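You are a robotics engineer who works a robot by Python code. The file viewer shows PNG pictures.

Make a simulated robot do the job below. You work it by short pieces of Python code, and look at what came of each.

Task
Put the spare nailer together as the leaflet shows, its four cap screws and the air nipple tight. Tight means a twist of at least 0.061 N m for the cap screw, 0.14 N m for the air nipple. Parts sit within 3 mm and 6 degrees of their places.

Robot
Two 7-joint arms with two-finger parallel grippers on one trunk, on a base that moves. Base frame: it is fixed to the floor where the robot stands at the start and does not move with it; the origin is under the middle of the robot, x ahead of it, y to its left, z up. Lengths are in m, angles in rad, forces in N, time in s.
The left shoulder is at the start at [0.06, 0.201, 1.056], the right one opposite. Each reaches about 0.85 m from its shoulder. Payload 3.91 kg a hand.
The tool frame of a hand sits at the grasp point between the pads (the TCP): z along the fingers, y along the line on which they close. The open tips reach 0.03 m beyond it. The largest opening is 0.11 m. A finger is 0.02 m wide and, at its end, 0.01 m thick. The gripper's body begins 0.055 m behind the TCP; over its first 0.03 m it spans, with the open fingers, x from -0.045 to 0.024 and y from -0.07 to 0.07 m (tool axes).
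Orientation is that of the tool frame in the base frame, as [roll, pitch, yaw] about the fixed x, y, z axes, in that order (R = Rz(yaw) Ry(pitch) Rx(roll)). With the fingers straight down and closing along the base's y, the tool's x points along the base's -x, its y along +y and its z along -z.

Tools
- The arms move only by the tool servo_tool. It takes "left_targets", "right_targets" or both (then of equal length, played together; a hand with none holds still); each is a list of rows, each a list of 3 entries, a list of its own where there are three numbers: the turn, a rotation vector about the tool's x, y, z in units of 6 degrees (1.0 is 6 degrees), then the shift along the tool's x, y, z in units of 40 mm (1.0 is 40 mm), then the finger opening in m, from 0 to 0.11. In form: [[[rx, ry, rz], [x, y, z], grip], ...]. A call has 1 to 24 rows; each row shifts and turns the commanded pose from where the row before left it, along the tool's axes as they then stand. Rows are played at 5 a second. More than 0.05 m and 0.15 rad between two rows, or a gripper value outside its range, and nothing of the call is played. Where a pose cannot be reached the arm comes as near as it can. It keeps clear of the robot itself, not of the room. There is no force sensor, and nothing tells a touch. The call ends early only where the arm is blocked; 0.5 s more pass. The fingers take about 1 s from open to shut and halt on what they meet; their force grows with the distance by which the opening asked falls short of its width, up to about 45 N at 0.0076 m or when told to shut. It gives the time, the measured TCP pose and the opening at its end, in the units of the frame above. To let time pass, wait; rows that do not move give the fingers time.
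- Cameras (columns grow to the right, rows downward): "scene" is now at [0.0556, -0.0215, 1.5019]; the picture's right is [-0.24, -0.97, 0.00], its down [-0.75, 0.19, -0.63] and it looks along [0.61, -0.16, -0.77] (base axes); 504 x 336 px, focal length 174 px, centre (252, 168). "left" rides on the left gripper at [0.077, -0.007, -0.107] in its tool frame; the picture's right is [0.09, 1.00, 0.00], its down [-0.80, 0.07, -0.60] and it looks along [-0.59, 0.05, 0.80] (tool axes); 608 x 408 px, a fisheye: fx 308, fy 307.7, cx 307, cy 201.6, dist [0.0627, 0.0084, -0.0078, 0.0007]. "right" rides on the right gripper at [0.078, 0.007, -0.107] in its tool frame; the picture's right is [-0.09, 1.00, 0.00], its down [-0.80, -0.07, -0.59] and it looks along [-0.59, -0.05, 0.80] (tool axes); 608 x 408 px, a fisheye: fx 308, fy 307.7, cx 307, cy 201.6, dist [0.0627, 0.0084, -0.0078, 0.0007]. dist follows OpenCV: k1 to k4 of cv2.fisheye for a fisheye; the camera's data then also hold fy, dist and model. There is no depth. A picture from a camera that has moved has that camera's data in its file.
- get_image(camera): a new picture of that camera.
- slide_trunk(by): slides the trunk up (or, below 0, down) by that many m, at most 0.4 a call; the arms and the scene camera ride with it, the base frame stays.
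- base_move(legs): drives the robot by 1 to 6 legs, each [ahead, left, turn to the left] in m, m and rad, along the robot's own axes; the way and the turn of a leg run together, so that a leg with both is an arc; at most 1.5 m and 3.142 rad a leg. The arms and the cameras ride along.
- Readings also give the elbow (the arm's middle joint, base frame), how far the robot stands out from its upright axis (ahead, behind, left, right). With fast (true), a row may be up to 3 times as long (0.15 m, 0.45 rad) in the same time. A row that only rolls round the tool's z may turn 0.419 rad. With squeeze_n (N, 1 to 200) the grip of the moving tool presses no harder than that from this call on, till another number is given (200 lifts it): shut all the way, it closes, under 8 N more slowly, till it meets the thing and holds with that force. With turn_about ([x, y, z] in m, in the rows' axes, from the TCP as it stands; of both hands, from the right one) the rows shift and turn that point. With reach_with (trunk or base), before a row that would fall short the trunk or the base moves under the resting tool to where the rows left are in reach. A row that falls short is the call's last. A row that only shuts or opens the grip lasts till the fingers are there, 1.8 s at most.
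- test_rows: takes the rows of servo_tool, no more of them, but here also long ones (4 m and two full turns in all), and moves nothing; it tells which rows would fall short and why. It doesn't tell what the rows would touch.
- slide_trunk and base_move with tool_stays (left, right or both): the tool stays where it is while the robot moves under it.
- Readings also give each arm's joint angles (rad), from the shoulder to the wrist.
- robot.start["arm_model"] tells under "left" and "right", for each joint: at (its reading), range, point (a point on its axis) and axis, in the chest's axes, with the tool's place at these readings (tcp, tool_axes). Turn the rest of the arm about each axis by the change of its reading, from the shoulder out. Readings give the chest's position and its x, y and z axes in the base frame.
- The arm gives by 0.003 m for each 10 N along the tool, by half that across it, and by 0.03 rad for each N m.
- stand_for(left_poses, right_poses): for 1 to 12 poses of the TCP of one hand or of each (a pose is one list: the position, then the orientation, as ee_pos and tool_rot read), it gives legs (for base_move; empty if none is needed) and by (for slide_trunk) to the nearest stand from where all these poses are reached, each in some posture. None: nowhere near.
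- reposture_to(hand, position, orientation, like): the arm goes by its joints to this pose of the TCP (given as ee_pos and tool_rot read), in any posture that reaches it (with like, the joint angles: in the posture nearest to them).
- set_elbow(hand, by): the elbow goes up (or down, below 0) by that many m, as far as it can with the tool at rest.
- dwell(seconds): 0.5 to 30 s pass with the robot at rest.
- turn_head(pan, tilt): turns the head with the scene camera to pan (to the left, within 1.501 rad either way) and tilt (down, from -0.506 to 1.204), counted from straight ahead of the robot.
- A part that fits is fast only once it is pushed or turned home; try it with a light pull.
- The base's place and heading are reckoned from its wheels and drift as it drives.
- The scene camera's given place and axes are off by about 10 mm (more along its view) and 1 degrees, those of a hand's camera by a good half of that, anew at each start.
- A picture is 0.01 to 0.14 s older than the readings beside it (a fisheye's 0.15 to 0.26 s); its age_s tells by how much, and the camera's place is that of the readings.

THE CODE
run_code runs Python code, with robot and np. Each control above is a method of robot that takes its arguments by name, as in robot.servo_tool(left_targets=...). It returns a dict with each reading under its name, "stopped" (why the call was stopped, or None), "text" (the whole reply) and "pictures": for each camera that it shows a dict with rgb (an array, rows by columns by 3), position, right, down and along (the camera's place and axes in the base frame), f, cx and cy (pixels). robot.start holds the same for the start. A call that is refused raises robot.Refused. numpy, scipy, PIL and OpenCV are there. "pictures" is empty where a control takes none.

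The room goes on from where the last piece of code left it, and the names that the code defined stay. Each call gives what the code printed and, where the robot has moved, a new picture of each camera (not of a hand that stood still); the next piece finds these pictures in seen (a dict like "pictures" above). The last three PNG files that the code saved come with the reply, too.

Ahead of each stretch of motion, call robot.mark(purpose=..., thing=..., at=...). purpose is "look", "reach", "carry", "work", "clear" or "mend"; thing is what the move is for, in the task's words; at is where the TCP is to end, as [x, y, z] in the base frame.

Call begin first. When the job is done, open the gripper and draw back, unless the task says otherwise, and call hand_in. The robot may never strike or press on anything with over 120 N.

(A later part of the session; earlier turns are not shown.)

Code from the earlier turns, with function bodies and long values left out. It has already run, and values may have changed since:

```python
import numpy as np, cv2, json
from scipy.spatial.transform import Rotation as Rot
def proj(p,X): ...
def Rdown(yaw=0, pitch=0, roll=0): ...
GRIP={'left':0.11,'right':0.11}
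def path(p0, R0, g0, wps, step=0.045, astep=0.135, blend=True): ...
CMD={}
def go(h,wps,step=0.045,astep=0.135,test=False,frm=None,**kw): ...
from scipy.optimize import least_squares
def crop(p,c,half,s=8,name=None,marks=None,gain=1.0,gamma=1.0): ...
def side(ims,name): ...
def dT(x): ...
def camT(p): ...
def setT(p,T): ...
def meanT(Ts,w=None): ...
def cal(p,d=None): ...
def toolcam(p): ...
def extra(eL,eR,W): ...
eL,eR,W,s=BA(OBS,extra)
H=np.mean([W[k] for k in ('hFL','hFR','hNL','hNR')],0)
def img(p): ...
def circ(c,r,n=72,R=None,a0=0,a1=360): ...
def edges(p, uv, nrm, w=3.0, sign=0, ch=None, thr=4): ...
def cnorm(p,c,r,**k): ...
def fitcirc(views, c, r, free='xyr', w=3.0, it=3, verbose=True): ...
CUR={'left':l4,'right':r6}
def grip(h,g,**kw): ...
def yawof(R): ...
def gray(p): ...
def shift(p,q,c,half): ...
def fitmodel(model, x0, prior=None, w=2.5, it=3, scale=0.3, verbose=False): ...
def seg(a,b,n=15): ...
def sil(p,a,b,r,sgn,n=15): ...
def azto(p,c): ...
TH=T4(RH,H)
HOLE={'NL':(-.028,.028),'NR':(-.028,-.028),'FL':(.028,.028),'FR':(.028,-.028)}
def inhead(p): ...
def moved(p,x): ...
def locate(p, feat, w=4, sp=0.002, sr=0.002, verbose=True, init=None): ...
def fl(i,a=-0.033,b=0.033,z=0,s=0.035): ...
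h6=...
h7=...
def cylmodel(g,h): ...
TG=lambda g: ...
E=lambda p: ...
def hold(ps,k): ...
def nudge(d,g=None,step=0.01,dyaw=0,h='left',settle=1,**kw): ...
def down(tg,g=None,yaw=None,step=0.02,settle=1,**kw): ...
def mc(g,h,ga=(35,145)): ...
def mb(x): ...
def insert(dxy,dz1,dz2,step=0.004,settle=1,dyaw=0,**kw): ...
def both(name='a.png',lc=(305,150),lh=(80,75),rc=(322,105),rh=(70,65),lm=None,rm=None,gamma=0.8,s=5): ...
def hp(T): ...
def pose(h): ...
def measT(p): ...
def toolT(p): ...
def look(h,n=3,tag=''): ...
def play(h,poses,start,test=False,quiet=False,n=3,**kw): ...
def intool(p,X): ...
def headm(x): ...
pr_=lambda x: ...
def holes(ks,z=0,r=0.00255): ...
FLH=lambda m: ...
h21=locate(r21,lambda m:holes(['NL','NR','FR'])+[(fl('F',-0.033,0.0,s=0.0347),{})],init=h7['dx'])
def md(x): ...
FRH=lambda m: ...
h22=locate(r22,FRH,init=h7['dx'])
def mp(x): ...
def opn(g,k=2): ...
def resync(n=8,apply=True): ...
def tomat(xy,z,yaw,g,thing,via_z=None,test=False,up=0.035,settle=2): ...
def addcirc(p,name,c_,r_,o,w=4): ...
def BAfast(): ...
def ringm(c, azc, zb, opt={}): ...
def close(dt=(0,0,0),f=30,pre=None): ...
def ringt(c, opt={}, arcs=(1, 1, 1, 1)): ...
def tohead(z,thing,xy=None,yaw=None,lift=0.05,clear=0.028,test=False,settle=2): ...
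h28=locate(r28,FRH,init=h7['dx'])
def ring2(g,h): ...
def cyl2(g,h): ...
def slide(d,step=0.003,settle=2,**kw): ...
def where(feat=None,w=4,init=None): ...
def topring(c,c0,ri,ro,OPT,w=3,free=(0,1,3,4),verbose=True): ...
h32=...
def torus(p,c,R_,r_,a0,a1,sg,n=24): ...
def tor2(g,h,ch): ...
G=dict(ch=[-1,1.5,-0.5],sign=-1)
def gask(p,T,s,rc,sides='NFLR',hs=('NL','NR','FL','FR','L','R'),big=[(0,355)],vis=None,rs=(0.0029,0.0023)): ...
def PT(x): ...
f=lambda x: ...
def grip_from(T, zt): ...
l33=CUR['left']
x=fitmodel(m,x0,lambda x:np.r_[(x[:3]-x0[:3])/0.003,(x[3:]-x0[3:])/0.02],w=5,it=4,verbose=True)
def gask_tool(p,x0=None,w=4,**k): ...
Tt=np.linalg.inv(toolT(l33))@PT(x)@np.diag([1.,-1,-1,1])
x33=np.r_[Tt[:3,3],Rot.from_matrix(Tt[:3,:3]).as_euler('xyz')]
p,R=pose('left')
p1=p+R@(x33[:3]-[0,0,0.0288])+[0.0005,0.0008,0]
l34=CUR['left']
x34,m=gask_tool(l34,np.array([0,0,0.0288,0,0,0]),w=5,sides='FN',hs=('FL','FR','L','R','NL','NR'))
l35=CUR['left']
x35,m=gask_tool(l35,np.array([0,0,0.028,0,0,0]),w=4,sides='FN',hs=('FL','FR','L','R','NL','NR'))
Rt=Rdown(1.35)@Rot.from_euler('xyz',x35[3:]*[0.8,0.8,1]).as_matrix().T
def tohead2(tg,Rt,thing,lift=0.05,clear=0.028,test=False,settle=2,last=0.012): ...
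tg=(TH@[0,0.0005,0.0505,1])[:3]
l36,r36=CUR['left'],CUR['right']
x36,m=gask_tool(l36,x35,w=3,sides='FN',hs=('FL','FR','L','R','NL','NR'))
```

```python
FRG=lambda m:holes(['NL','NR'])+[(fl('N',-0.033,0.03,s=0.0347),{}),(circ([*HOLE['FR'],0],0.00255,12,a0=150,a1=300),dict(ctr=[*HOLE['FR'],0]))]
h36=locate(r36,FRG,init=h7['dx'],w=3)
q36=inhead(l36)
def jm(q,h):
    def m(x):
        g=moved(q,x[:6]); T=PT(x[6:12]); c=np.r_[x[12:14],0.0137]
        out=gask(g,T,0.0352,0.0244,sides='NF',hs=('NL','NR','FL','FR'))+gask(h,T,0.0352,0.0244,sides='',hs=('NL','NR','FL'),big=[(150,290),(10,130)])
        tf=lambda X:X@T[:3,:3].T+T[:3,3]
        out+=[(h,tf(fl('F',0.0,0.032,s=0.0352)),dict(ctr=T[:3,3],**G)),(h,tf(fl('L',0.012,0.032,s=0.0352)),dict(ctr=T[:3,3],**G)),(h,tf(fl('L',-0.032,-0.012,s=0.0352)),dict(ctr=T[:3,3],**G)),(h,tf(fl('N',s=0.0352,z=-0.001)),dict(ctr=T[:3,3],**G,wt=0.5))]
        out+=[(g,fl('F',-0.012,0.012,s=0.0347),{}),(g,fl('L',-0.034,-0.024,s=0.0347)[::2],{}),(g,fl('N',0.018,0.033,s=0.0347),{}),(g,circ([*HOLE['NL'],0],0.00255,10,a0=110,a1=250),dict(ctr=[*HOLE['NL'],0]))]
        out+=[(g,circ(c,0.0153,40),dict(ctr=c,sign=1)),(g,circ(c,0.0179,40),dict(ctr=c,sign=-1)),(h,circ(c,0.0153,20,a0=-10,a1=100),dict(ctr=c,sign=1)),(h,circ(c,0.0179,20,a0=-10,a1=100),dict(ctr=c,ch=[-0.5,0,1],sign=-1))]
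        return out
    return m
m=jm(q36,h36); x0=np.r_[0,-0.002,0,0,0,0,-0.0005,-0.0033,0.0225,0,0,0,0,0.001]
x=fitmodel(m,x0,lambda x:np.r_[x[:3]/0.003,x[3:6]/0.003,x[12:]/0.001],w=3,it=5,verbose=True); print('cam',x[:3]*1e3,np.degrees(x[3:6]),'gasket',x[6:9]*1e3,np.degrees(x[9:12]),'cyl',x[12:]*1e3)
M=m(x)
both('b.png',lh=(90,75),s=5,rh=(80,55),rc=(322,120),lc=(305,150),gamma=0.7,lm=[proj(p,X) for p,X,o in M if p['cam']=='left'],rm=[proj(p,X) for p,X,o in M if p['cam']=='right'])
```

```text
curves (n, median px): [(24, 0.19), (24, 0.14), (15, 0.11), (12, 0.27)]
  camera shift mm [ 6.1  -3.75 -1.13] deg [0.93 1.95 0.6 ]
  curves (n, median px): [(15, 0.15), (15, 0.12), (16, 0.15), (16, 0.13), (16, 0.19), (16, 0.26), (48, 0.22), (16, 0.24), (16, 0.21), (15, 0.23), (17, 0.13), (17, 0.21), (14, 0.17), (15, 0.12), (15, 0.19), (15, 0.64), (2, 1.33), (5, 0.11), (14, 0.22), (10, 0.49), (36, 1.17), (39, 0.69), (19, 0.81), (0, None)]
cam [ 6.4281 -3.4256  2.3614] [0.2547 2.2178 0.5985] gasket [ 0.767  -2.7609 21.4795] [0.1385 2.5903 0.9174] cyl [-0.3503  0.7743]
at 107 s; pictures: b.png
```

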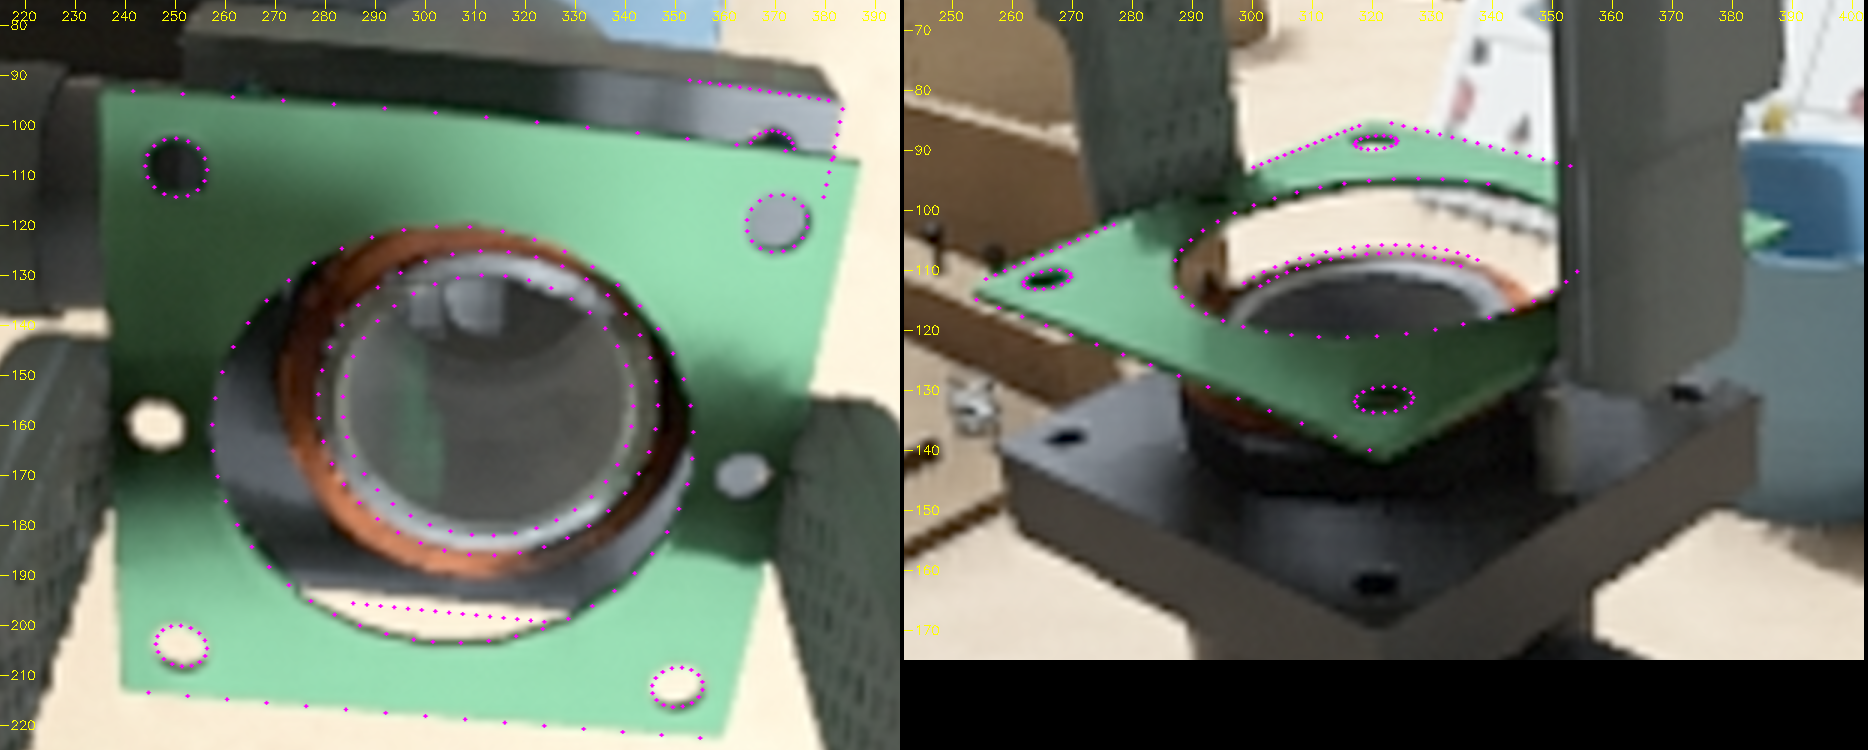

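```python
def fitmodel(model,x0,prior=None,w=2.5,it=3,scale=0.3,verbose=False):
    x=np.array(x0,float)
    for k in range(it):
        D=[]
        for p,X,o in model(x):
            uv=proj(p,X); t=np.gradient(uv,axis=0); n=np.stack([t[:,1],-t[:,0]],1); n/=np.linalg.norm(n,axis=1)[:,None]+1e-12
            if 'ctr' in o: n*=np.sign(((uv-proj(p,o['ctr']))*n).sum(1))[:,None]
            e,st=edges(p,uv,n,o.get('w',w) if k==0 else min(o.get('w',w),2.2 if k==1 else 1.8),o.get('sign',0),o.get('ch'),o.get('thr',4)); ok=np.isfinite(e)
            D.append((ok,uv+np.nan_to_num(e)[:,None]*n,n,o.get('wt',1.0)*min(1,np.sqrt(8/max(1,ok.sum())))))
        c=(1.0 if k==0 else 0.5)
        def f(y):
            res=[]
            for (p,X,o),(ok,E_,n,wt) in zip(model(y),D):
                r=((proj(p,X)-E_)*n).sum(1)[ok]; res.append(wt*np.sign(r)*c*np.sqrt(np.log1p((r/c)**2))/scale)
            if prior is not None: res.append(prior(y))
            return np.concatenate(res)
        s=least_squares(f,x,x_scale=0.001); x=s.x
    if verbose:
        print('  curves (n, mean px):',[(int(ok.sum()),round(float(np.median(((proj(p,X)-E_)*n).sum(1)[ok])),2) if ok.any() else None) for (p,X,o),(ok,E_,n,wt) in zip(model(x),D)])
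    return x
for h in (h6,h7,h21,h22,h28,h32): print(h['position']*1e3,np.degrees(Rot.from_matrix(camT(h)[:3,:3]@camT(h7)[:3,:3].T).as_rotvec()))
HR=meanT([camT(h) for h in (h7,h21,h22,h28,h32)])
def locR(p,feat,w=2.5,sp=0.0004,sr=0.0015,verbose=True):
    q=setT(p,HR)
    x=fitmodel(lambda x:[(m,X,o) for m in [moved(q,x)] for X,o in feat(m)],np.zeros(6),lambda x:np.r_[x[:3]/sp,x[3:]/sr],w=w,it=3,verbose=verbose)
    if verbose: print('  right camera shift mm',np.round(x[:3]*1e3,2),'deg',np.round(np.degrees(x[3:]),2))
    return moved(q,x)
h36=locR(r36,lambda m:holes(['NL','NR'])+[(circ([*HOLE['FR'],0],0.00255,12,a0=150,a1=300),dict(ctr=[*HOLE['FR'],0]))])
m=jm(q36,h36); x0=np.r_[0,-0.002,0,0,0,0,-0.0005,-0.0033,0.0225,0,0,0,0,0.001]
x=fitmodel(m,x0,lambda x:np.r_[x[:3]/0.003,x[3:6]/0.003,x[12:]/0.001],w=3,it=5,verbose=True); print('cam',x[:3]*1e3,np.degrees(x[3:6]),'gasket',x[6:9]*1e3,np.degrees(x[9:12]),'cyl',x[12:]*1e3)
M=m(x); g36=moved(q36,x[:6]); print('tool',TG(g36)[:3,3]*1e3)
both('c.png',lh=(90,75),s=5,rh=(80,55),rc=(322,120),lc=(305,150),gamma=0.7,lm=[proj(p,X) for p,X,o in M if p['cam']=='left'],rm=[proj(p,X) for p,X,o in M if p['cam']=='right'])
```

```text
[-142.9865 -151.2715  110.8176] [-0.0583 -0.0901 -0.1478]
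[-142.5788 -152.4157  110.4157] [0. 0. 0.]
[-143.1067 -152.3179  110.2481] [ 0.0071 -0.1212 -0.07  ]
[-142.9712 -152.3227  110.2855] [ 0.0181 -0.081  -0.0544]
[-142.9984 -152.9937  110.6198] [-0.018  -0.0964 -0.0357]
[-142.9505 -152.8462  110.4891] [-0.0147 -0.1106 -0.0538]
  curves (n, mean px): [(24, 0.15), (24, 0.05), (8, 0.27)]
  right camera shift mm [ 0.21 -0.06 -0.12] deg [ 0.04  0.07 -0.05]
  curves (n, mean px): [(15, 0.06), (15, 0.06), (16, -0.17), (16, 0.14), (16, -0.09), (16, -0.11), (48, -0.01), (16, 0.04), (15, 0.09), (16, 0.06), (17, 0.06), (17, 0.11), (14, 0.03), (15, -0.02), (15, -0.18), (15, 0.56), (15, -0.09), (5, 0.24), (14, 0.1), (10, -0.1), (27, -0.02), (35, -0.06), (14, 0.77), (20, 0.29)]
cam [ 0.0876 -2.7524  1.4037] [ 0.1277  0.1413 -0.2416] gasket [-0.5767 -3.4959 23.2851] [-0.4313  0.5947 -0.0396] cyl [-0.9014 -0.6149]
tool [-0.5179 -3.3729 51.8846]
at 107 s; pictures: c.png
```

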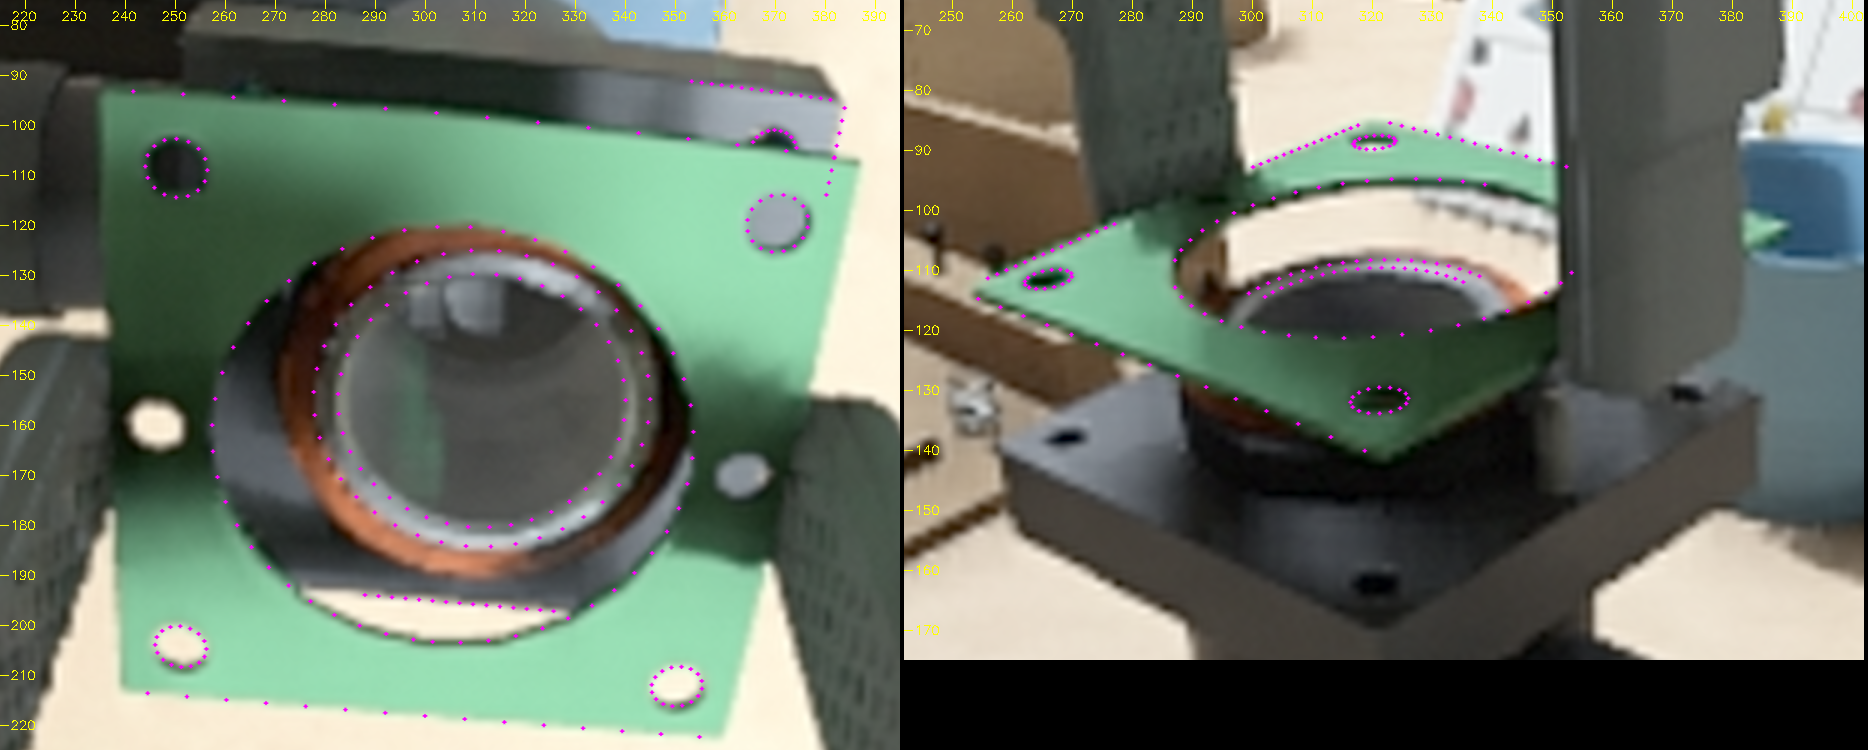

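```python
robot.mark(purpose='carry',thing='green gasket onto the pins (step 7)',at=[H[0],H[1],0.998])
slide([0.0005,0.0035,-0.008])
l37,r37=CUR['left'],CUR['right']
h37=locR(r37,lambda m:holes(['NL','NR']))
q37=inhead(l37)
def jm2(q,h):
    def m(x):
        g=moved(q,x[:6]); T=PT(x[6:12])
        out=gask(g,T,0.0352,0.0244,sides='NF',hs=('NL','NR','FL','FR'),big=[])+gask(h,T,0.0352,0.0244,sides='',hs=('NL','NR'),big=[(150,290)])
        tf=lambda X:X@T[:3,:3].T+T[:3,3]
        out+=[(h,tf(fl('F',0.0,0.032,s=0.0352)),dict(ctr=T[:3,3],**G)),(h,tf(fl('L',0.012,0.032,s=0.0352)),dict(ctr=T[:3,3],**G)),(h,tf(fl('L',-0.032,-0.012,s=0.0352)),dict(ctr=T[:3,3],**G))]
        out+=[(g,fl('N',0.018,0.033,s=0.0347),{}),(g,fl('L',-0.034,-0.029,s=0.0347)[::3],{})]
        return out
    return m
m=jm2(q37,h37); x0=np.r_[x[:6],0,0,0.0153,x[9:12]]
x37=fitmodel(m,x0,lambda y:np.r_[y[:3]/0.004,y[3:6]/0.003],w=3,it=4,verbose=True); print('cam',x37[:3]*1e3,np.degrees(x37[3:6]),'gasket',x37[6:9]*1e3,np.degrees(x37[9:12]))
M=m(x37); g37=moved(q37,x37[:6])
pins=np.array([[0,0.03,0.012],[0,-0.03,0.012]])
both('a.png',lh=(90,75),s=5,rh=(80,55),rc=(322,125),lc=(305,150),gamma=0.7,lm=[proj(p,X) for p,X,o in M if p['cam']=='left']+[(proj(g37,pins),(255,0,0))],rm=[proj(p,X) for p,X,o in M if p['cam']=='right']+[(proj(h37,pins),(255,0,0))])
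```

```text
t=108.1 left [ 0.6065 -0.4409  1.0067] gap 0.0692 err mm [ 0.2 -0.2  1.5] deg [-0.07  0.17  0.16] q [-0.586, 0.679, -0.183, 1.499, -0.208, 1.122, 0.949] 
  curves (n, mean px): [(17, 0.09), (23, 0.07)]
  right camera shift mm [ 0.11 -0.09 -0.02] deg [ 0.01 -0.01 -0.05]
  curves (n, mean px): [(15, 0.14), (15, 0.11), (16, -0.25), (16, 0.31), (16, -0.09), (16, -0.18), (16, 0.01), (15, 0.34), (19, 0.02), (14, -0.03), (15, 0.07), (15, -0.15), (15, -0.02), (5, -0.04)]
cam [-0.1609 -1.5267  0.9181] [-0.0357 -0.0002 -0.0039] gasket [ 0.3895  2.1155 15.8503] [-0.5281  0.5144  0.2135]
at 108 s; pictures: scene, left, a.png
```

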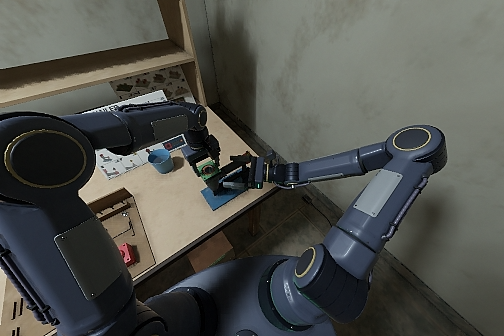

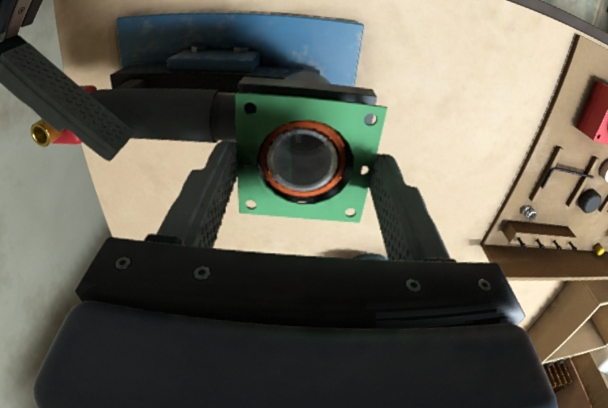

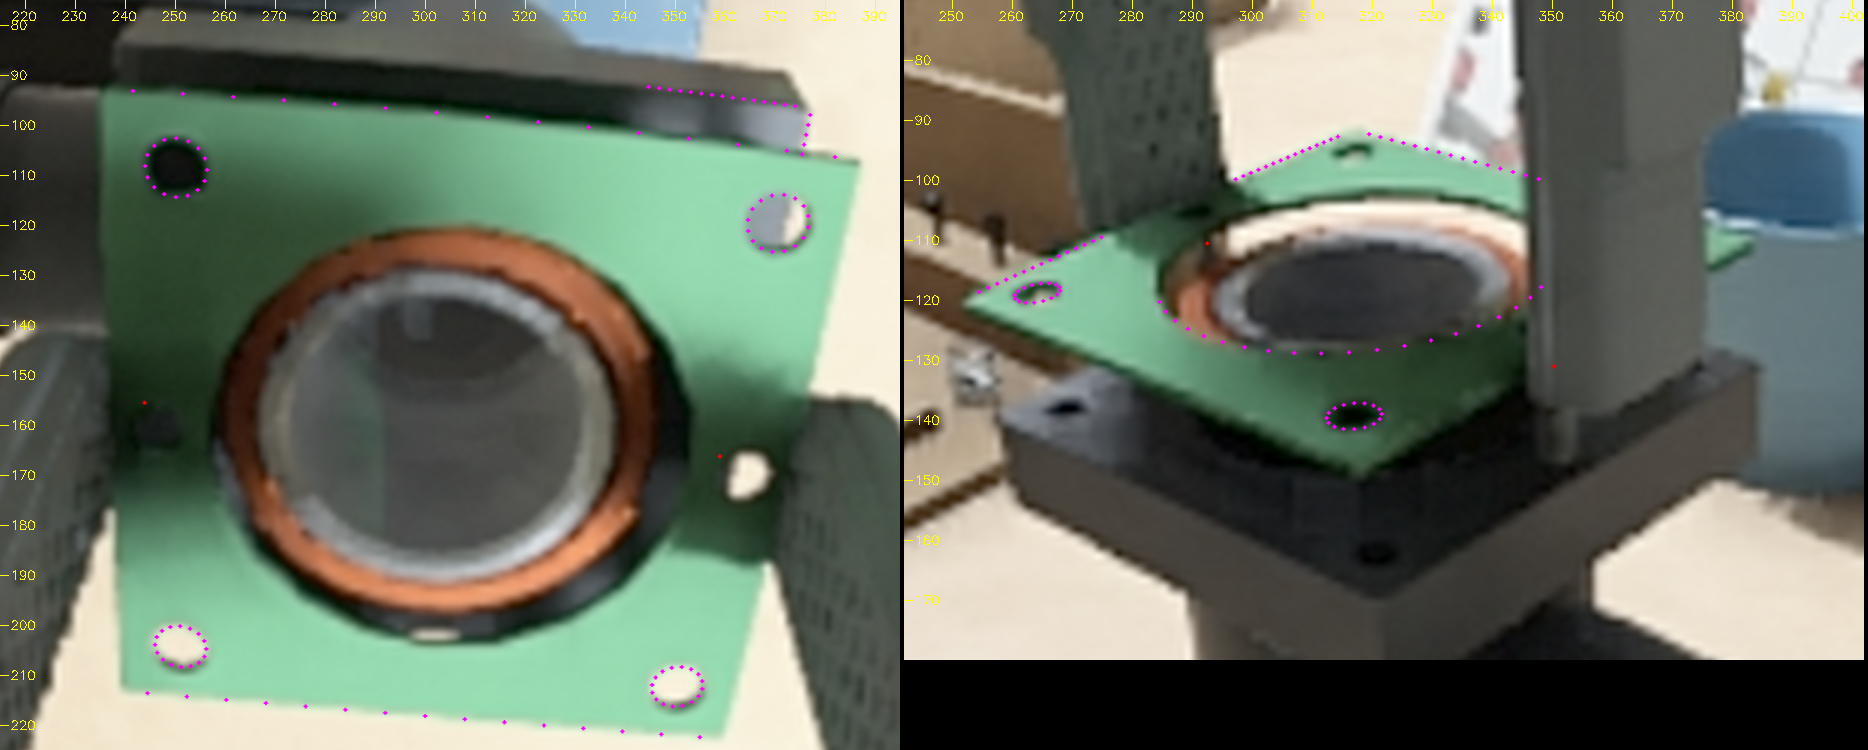

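```python
def gstep(d,xprev,step=0.003):
    slide(d,step=step)
    l,r=CUR['left'],CUR['right']; h=locR(r,lambda m:holes(['NL','NR']),verbose=False); q=inhead(l); m=jm2(q,h)
    x0=xprev.copy(); x0[6:9]+=d
    x=fitmodel(m,x0,lambda y:np.r_[y[:3]/0.004,y[3:6]/0.003],w=3,it=4,verbose=True); print('gasket',x[6:9]*1e3,np.degrees(x[9:12]),'cmd',hp(l['C']))
    g=moved(q,x[:6])
    both('b.png',lh=(90,75),s=5,rh=(80,55),rc=(322,125),lc=(305,150),gamma=0.55,lm=[(proj(g,pins),(255,0,0))],rm=[proj(p,X) for p,X,o in m(x) if p['cam']=='right']+[(proj(h,pins),(255,0,0))])
    return x
x38=gstep(np.array([-0.0003,-0.0012,-0.002]),x37)
```

```text
t=108.8 left [ 0.6059 -0.442   1.0035] gap 0.0692 err mm [-0.  -0.1  0.3] deg [-0.08  0.18  0.13] q [-0.586, 0.682, -0.183, 1.501, -0.208, 1.117, 0.951] 
  curves (n, mean px): [(15, 0.11), (15, 0.09), (16, -0.15), (16, 0.34), (16, -0.1), (16, -0.14), (16, 0.15), (16, 0.39), (18, 0.06), (14, 0.01), (15, 0.12), (15, -0.17), (15, -0.05), (4, -0.02)]
gasket [ 0.294   1.5421 13.4099] [-0.4104  0.547   0.2385] cmd [ 0.2  2.8 40.5]
at 109 s; pictures: scene, b.png
```

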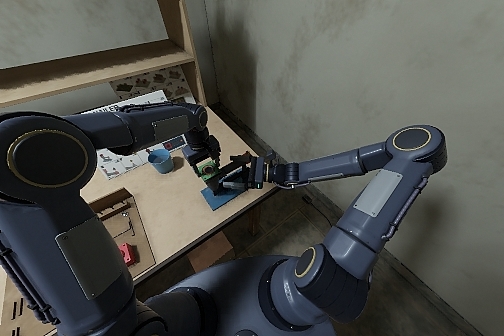

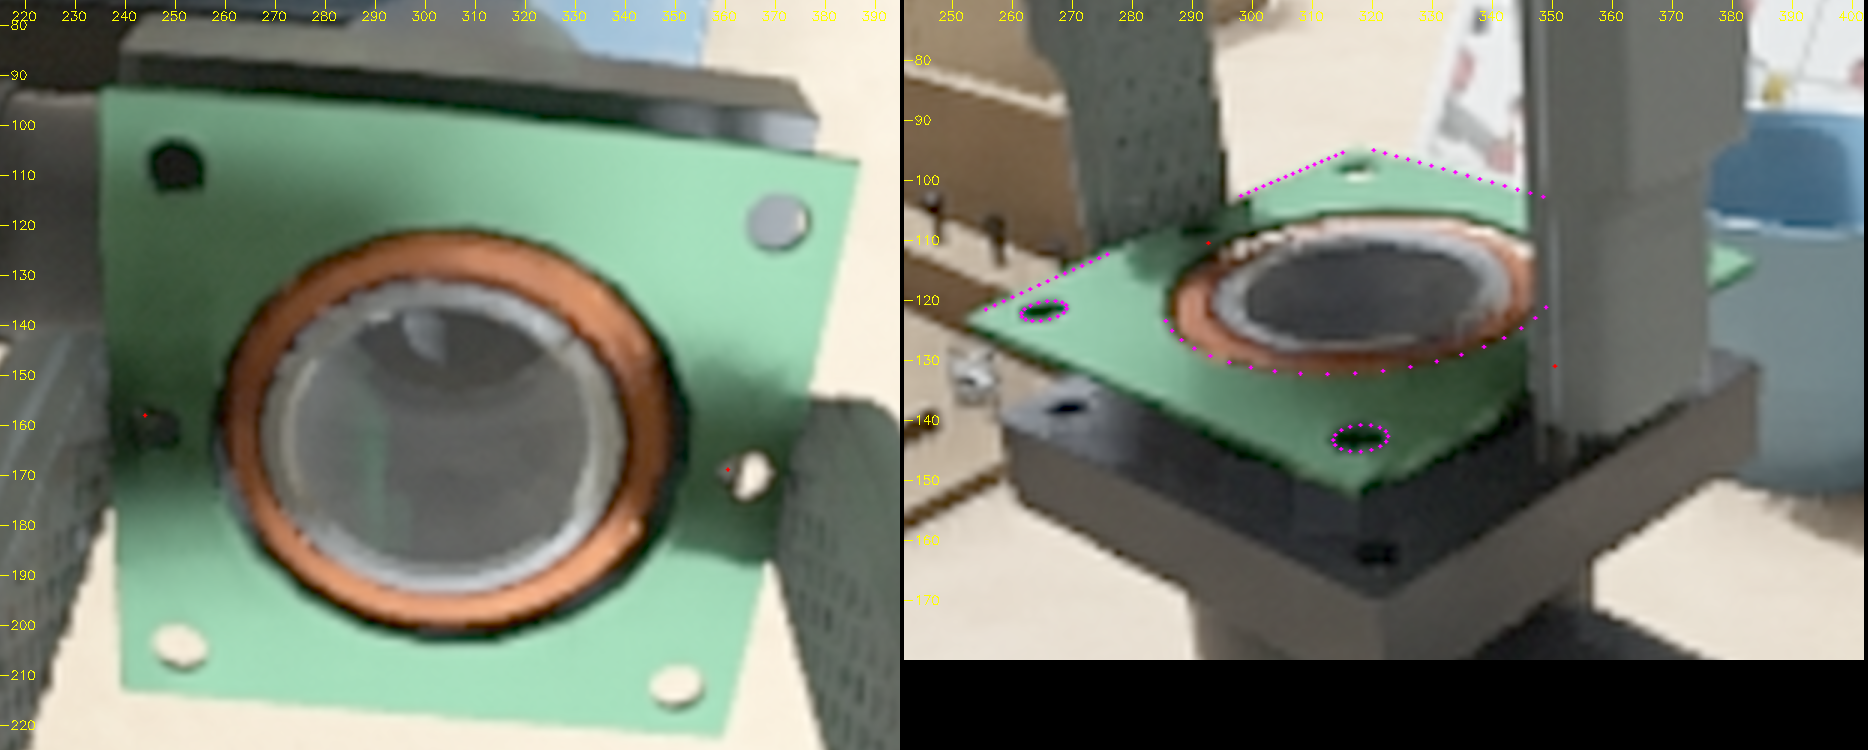

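```python
x39=gstep(np.array([-0.0002,-0.0014,-0.0005]),x38)
```

```text
t=109.6 left [ 0.6054 -0.4438  1.003 ] gap 0.0692 err mm [-0.4 -0.5  0.3] deg [-0.11  0.13  0.19] q [-0.588, 0.686, -0.183, 1.499, -0.208, 1.115, 0.953] 
  curves (n, mean px): [(15, 0.04), (15, 0.18), (16, -0.08), (16, 0.3), (16, -0.04), (16, -0.07), (16, 0.09), (13, 0.47), (18, 0.44), (14, 0.06), (15, 0.1), (15, -0.11), (15, -0.02), (3, -0.01)]
gasket [-0.4905 -0.137  12.3976] [-0.5263  0.5432  0.3055] cmd [-0.   1.4 40. ]
at 110 s; pictures: scene, b.png
```

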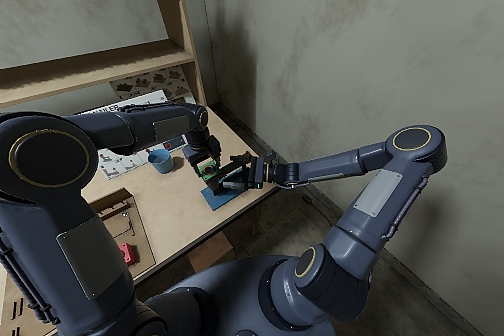

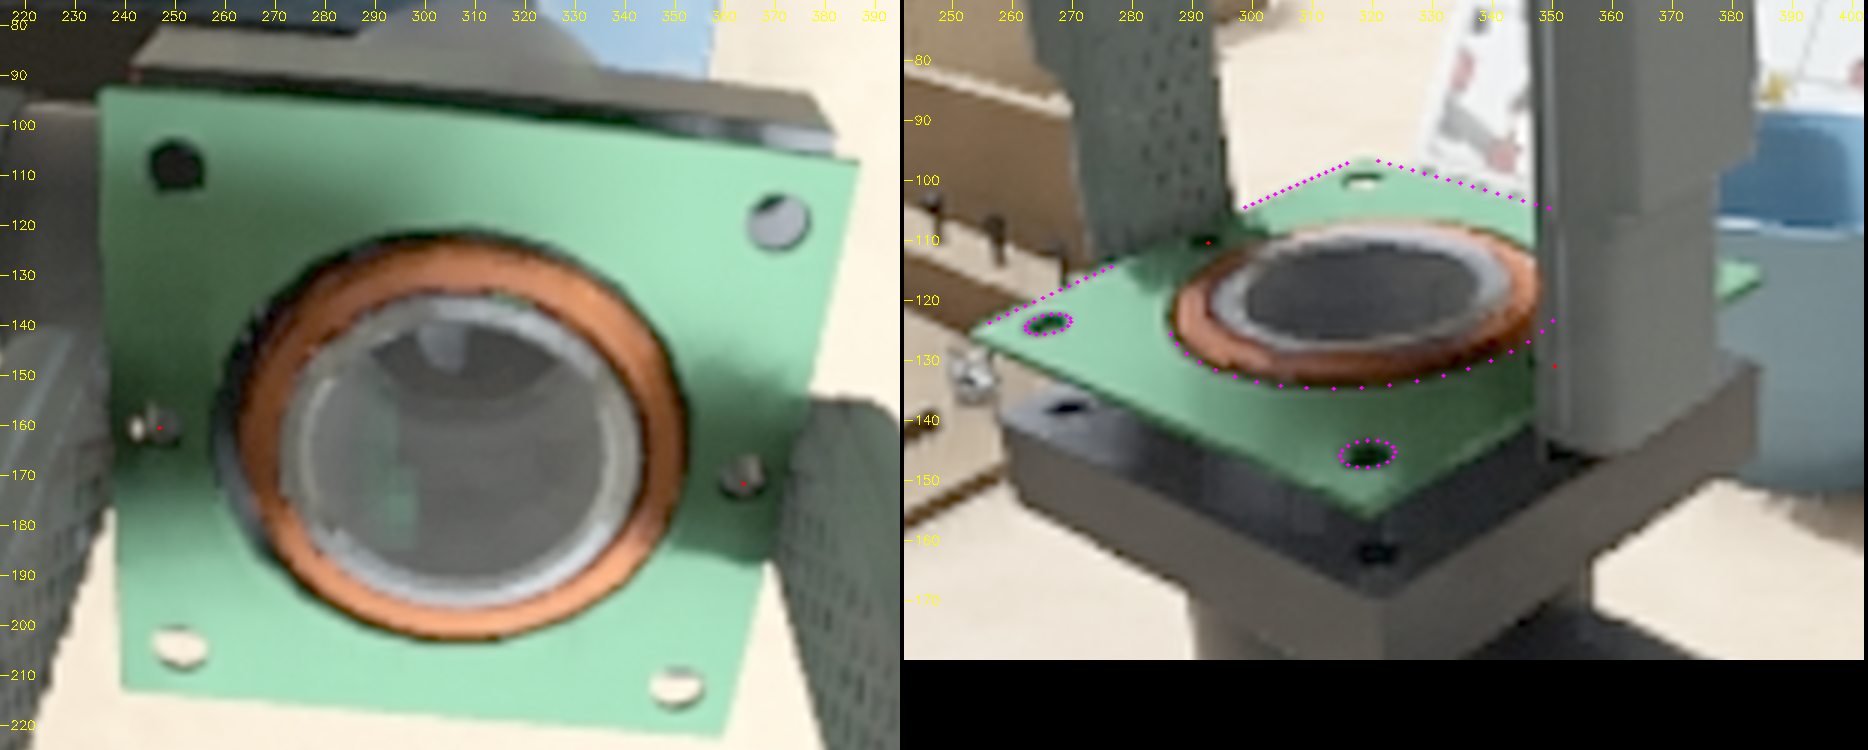

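```python
x40=gstep(np.array([0.0002,0.0,-0.0083]),x39,step=0.0025)
_=gask_tool(CUR['left'],x35,w=3,sides='FN',hs=('FL','FR','NL','NR'),big=[])
```

```text
t=111.1 left [ 0.6056 -0.4438  0.9962] gap 0.0692 err mm [-0.4 -0.5  1.8] deg [-0.11  0.06  0.12] q [-0.585, 0.695, -0.183, 1.51, -0.208, 1.096, 0.955] 
  curves (n, mean px): [(15, 0.02), (15, 0.22), (16, 0.1), (16, 0.31), (16, 0.47), (16, 0.52), (16, 0.1), (16, 0.5), (17, 0.21), (6, -0.18), (6, 0.1), (15, 0.11), (15, 0.17), (5, 0.17)]
gasket [-0.9185 -1.4248  5.0741] [-0.6347 -0.2125  0.1707] cmd [ 0.2  1.4 31.7]
  curves (n, mean px): [(15, 0.1), (15, 0.18), (16, 0.19), (16, 0.08), (16, 0.48), (16, 0.46)]
gasket in tool mm [-0.29  0.24 28.76] deg [-0.42 -0.13 -0.  ]
at 111 s; pictures: scene, left, b.png
```

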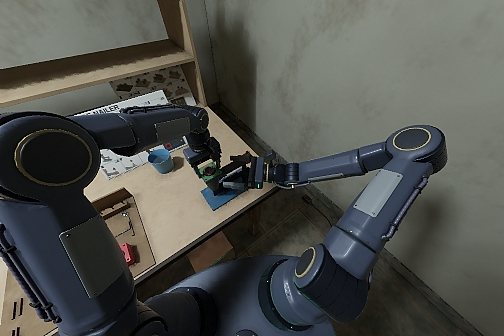

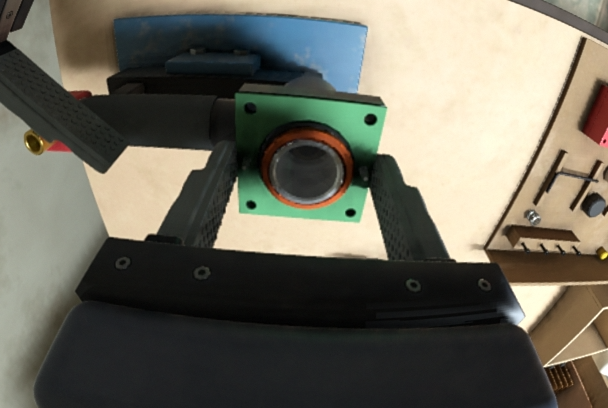

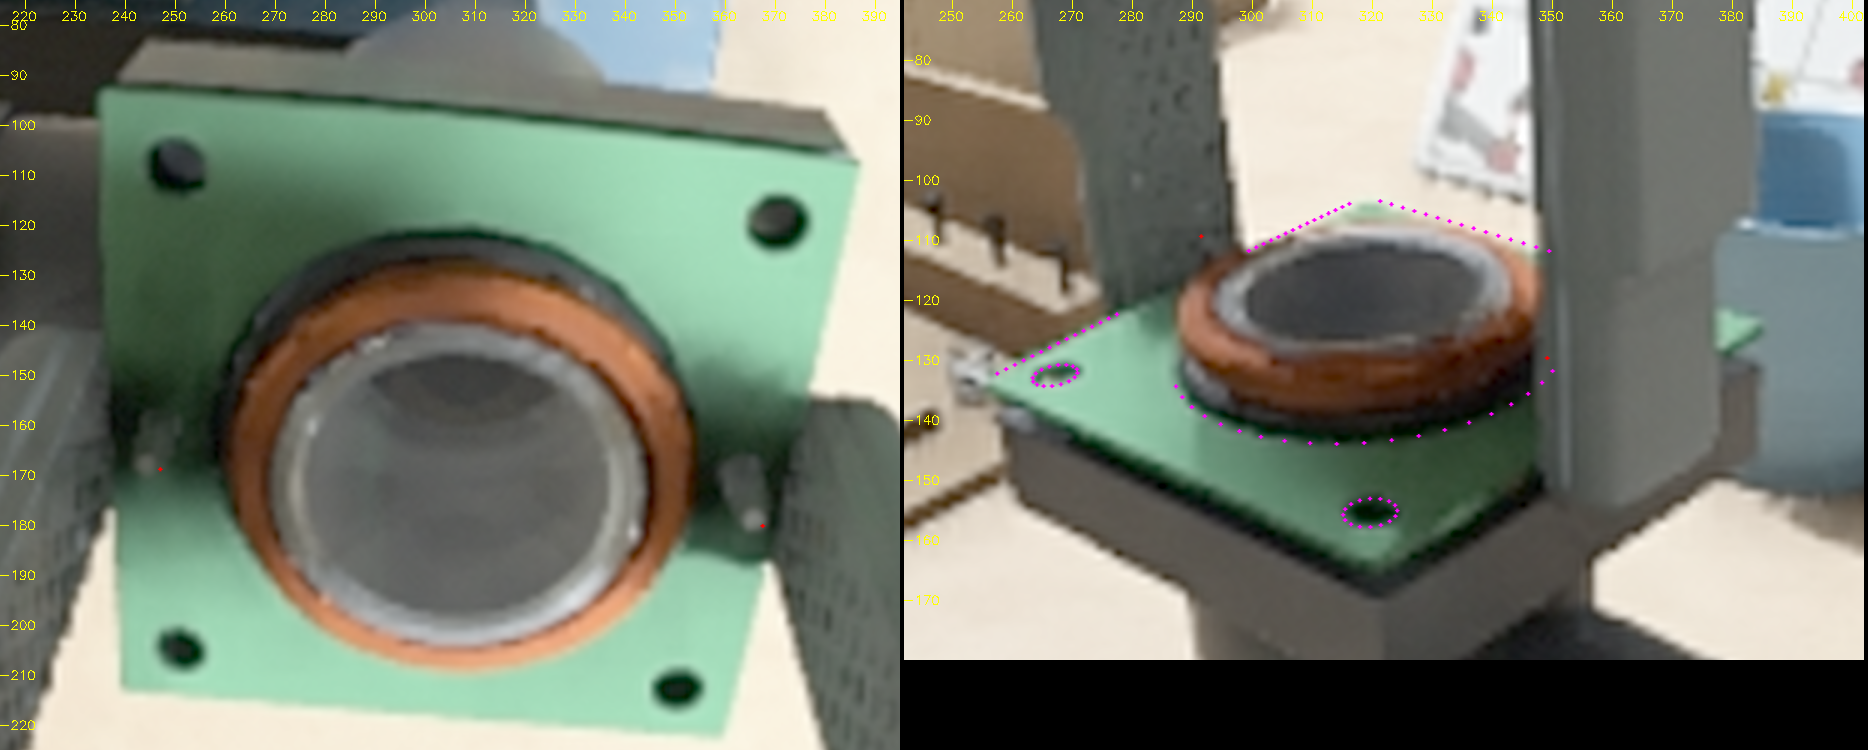

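```python
robot.mark(purpose='clear',thing='green gasket (step 7)',at=[float(v) for v in CMD['left'][0]])
p,R=pose('left'); p1=p+[0,0,-0.001]
play('left',[(p1,R,0.0),(p1,R,0.078),(p1,R,0.078)],(p,R)); look('right')
both('a.png',lh=(90,75),s=5,rh=(80,55),rc=(322,130),lc=(305,155),gamma=0.6)
```

```text
t=112.0 left [ 0.6068 -0.4431  0.9957] gap 0.078 err mm [0.8 0.2 2.2] deg [-0.06  0.07  0.09] q [-0.583, 0.696, -0.183, 1.508, -0.208, 1.096, 0.953]
at 112 s; pictures: scene, left, a.png
```

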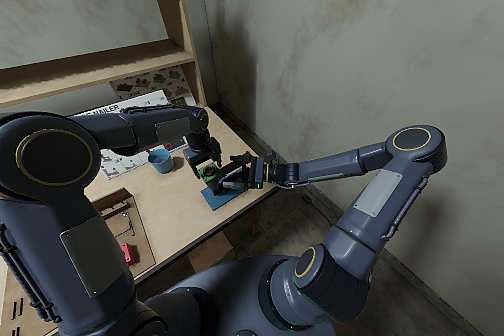

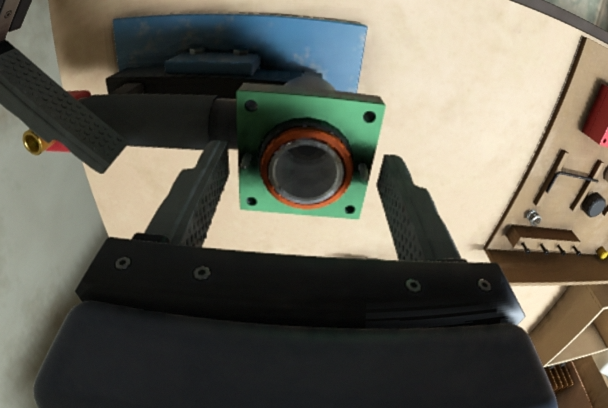

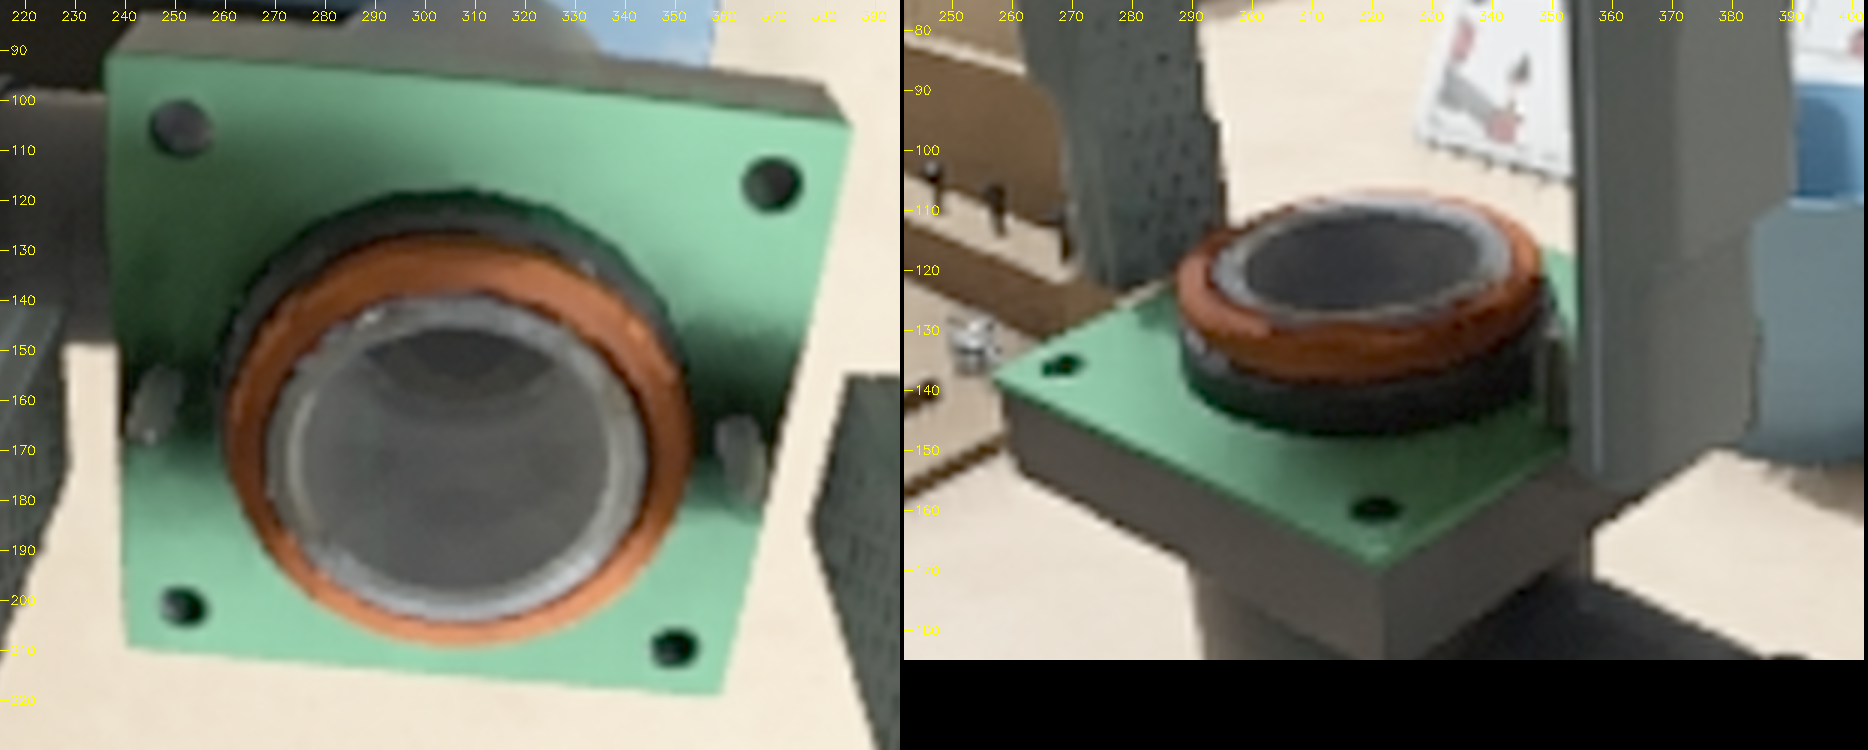

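```python
tomat(W['valve'][:2]+[0.0015,0.002],0.862,-80,0.05,'white valve (step 8)')
l41=CUR['left']; c41=cal(l41); r41=look('right',4)
vc,vr=fitcirc([(c41,dict(sign=-1,ch=[0,0,1]))],W['valve'],0.0171,w=4)
side([crop(l41,(305,135),(75,65),6,gamma=1.0,marks=[proj(c41,circ(vc,vr,24))]),crop(r41,(322,135),(70,50),7,gamma=0.6)],'a.png')
```

```text
t=115.9 left [0.6432 0.0351 0.8617] gap 0.0517 err mm [-0.5 -0.3 -0.3] deg [-0.14  0.25  0.3 ] q [0.564, 0.443, -0.253, 1.834, -0.229, 0.644, -1.621] 
circle [0.6428 0.033  0.8004] d=34.43 mm n 72 med 0.11
at 116 s; pictures: scene, left, a.png
```

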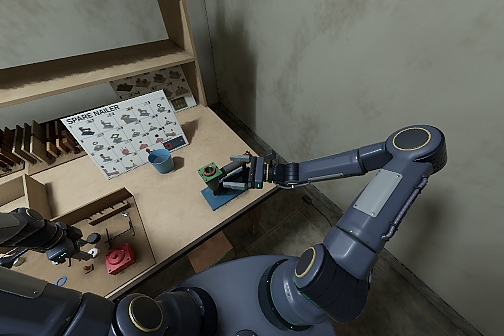

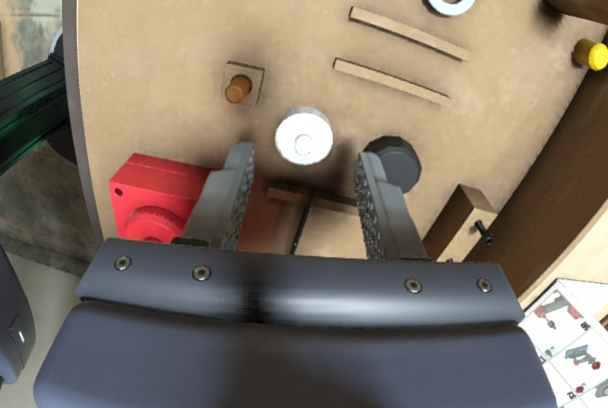

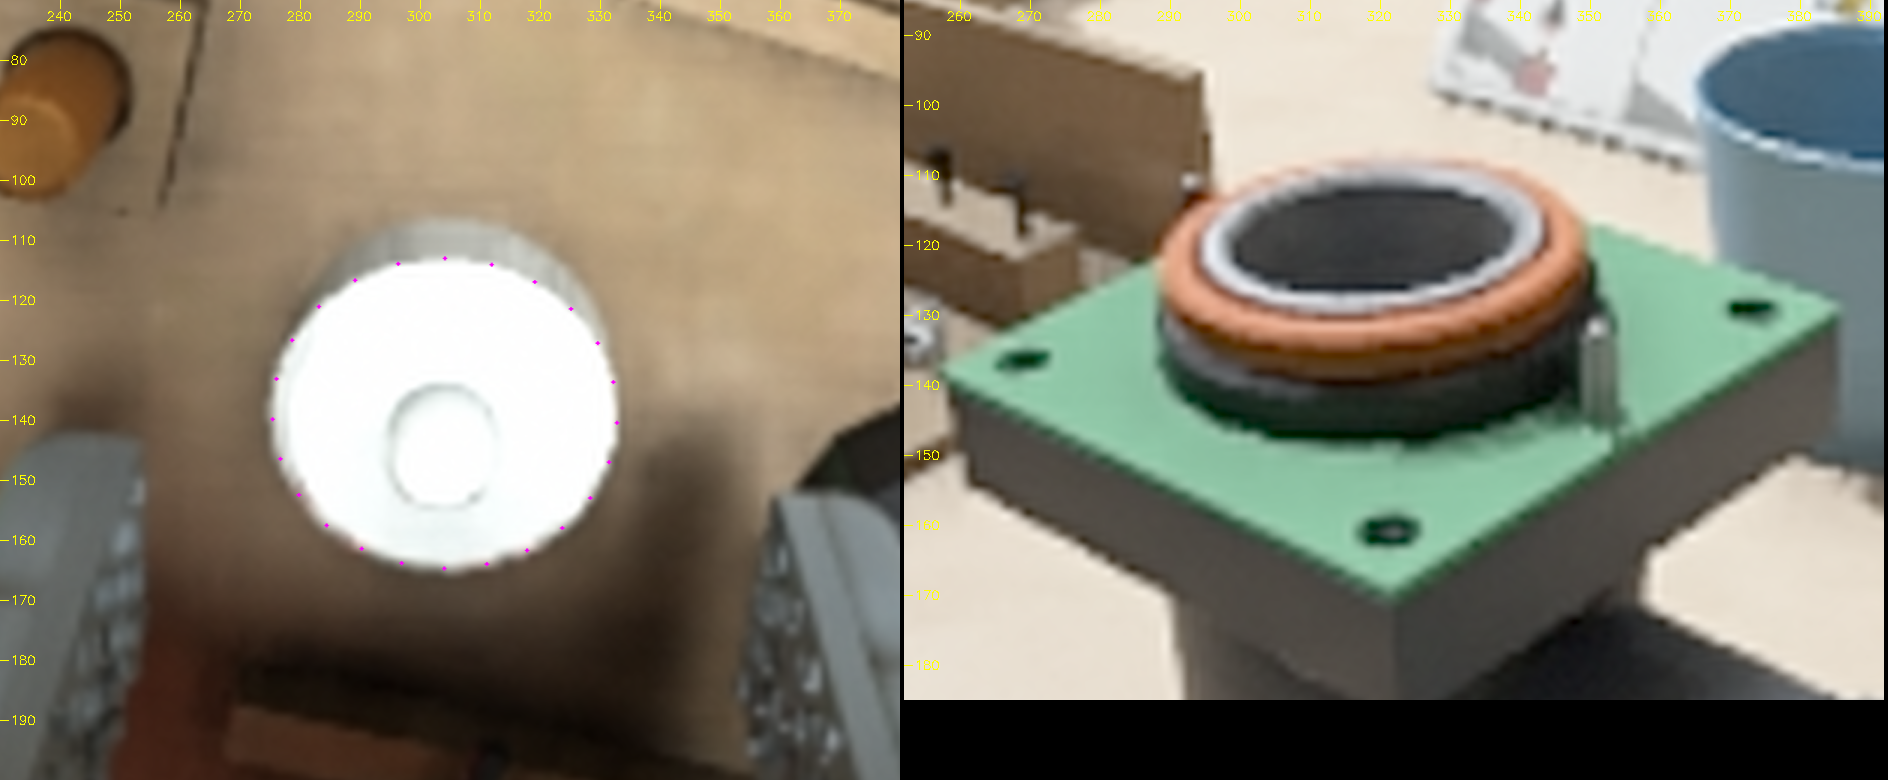

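```python
tg=[vc[0]+0.0008,vc[1]+0.001,0.8238]
robot.mark(purpose='reach',thing='white valve (step 8)',at=[float(v) for v in tg])
down(tg,0.044,-80,step=0.015,settle=2)
l42=CUR['left']; t42=toolcam(l42)
vt,_=fitcirc([(t42,dict(sign=-1,ch=[0,0,1]))],[0,0,0.0235],0.0172,free='xy',w=6); vt,_=fitcirc([(t42,dict(sign=-1,ch=[0,0,1]))],vt,0.0172,free='xyz',w=2)
crop(l42,(305,160),(85,60),6,'b.png',marks=[proj(t42,circ(vt,0.0172,24))])
```

```text
t=118.7 left [0.6432 0.034  0.8224] gap 0.0486 err mm [-0.3  0.  -1.4] deg [0.02 0.08 0.3 ] q [0.595, 0.539, -0.248, 1.833, -0.227, 0.543, -1.621] 
circle [-0.0011 -0.0019  0.0235] d=34.40 mm n 70 med 0.2
circle [-0.0008 -0.0019  0.023 ] d=34.40 mm n 69 med 0.23
at 119 s; pictures: scene, left, b.png
```

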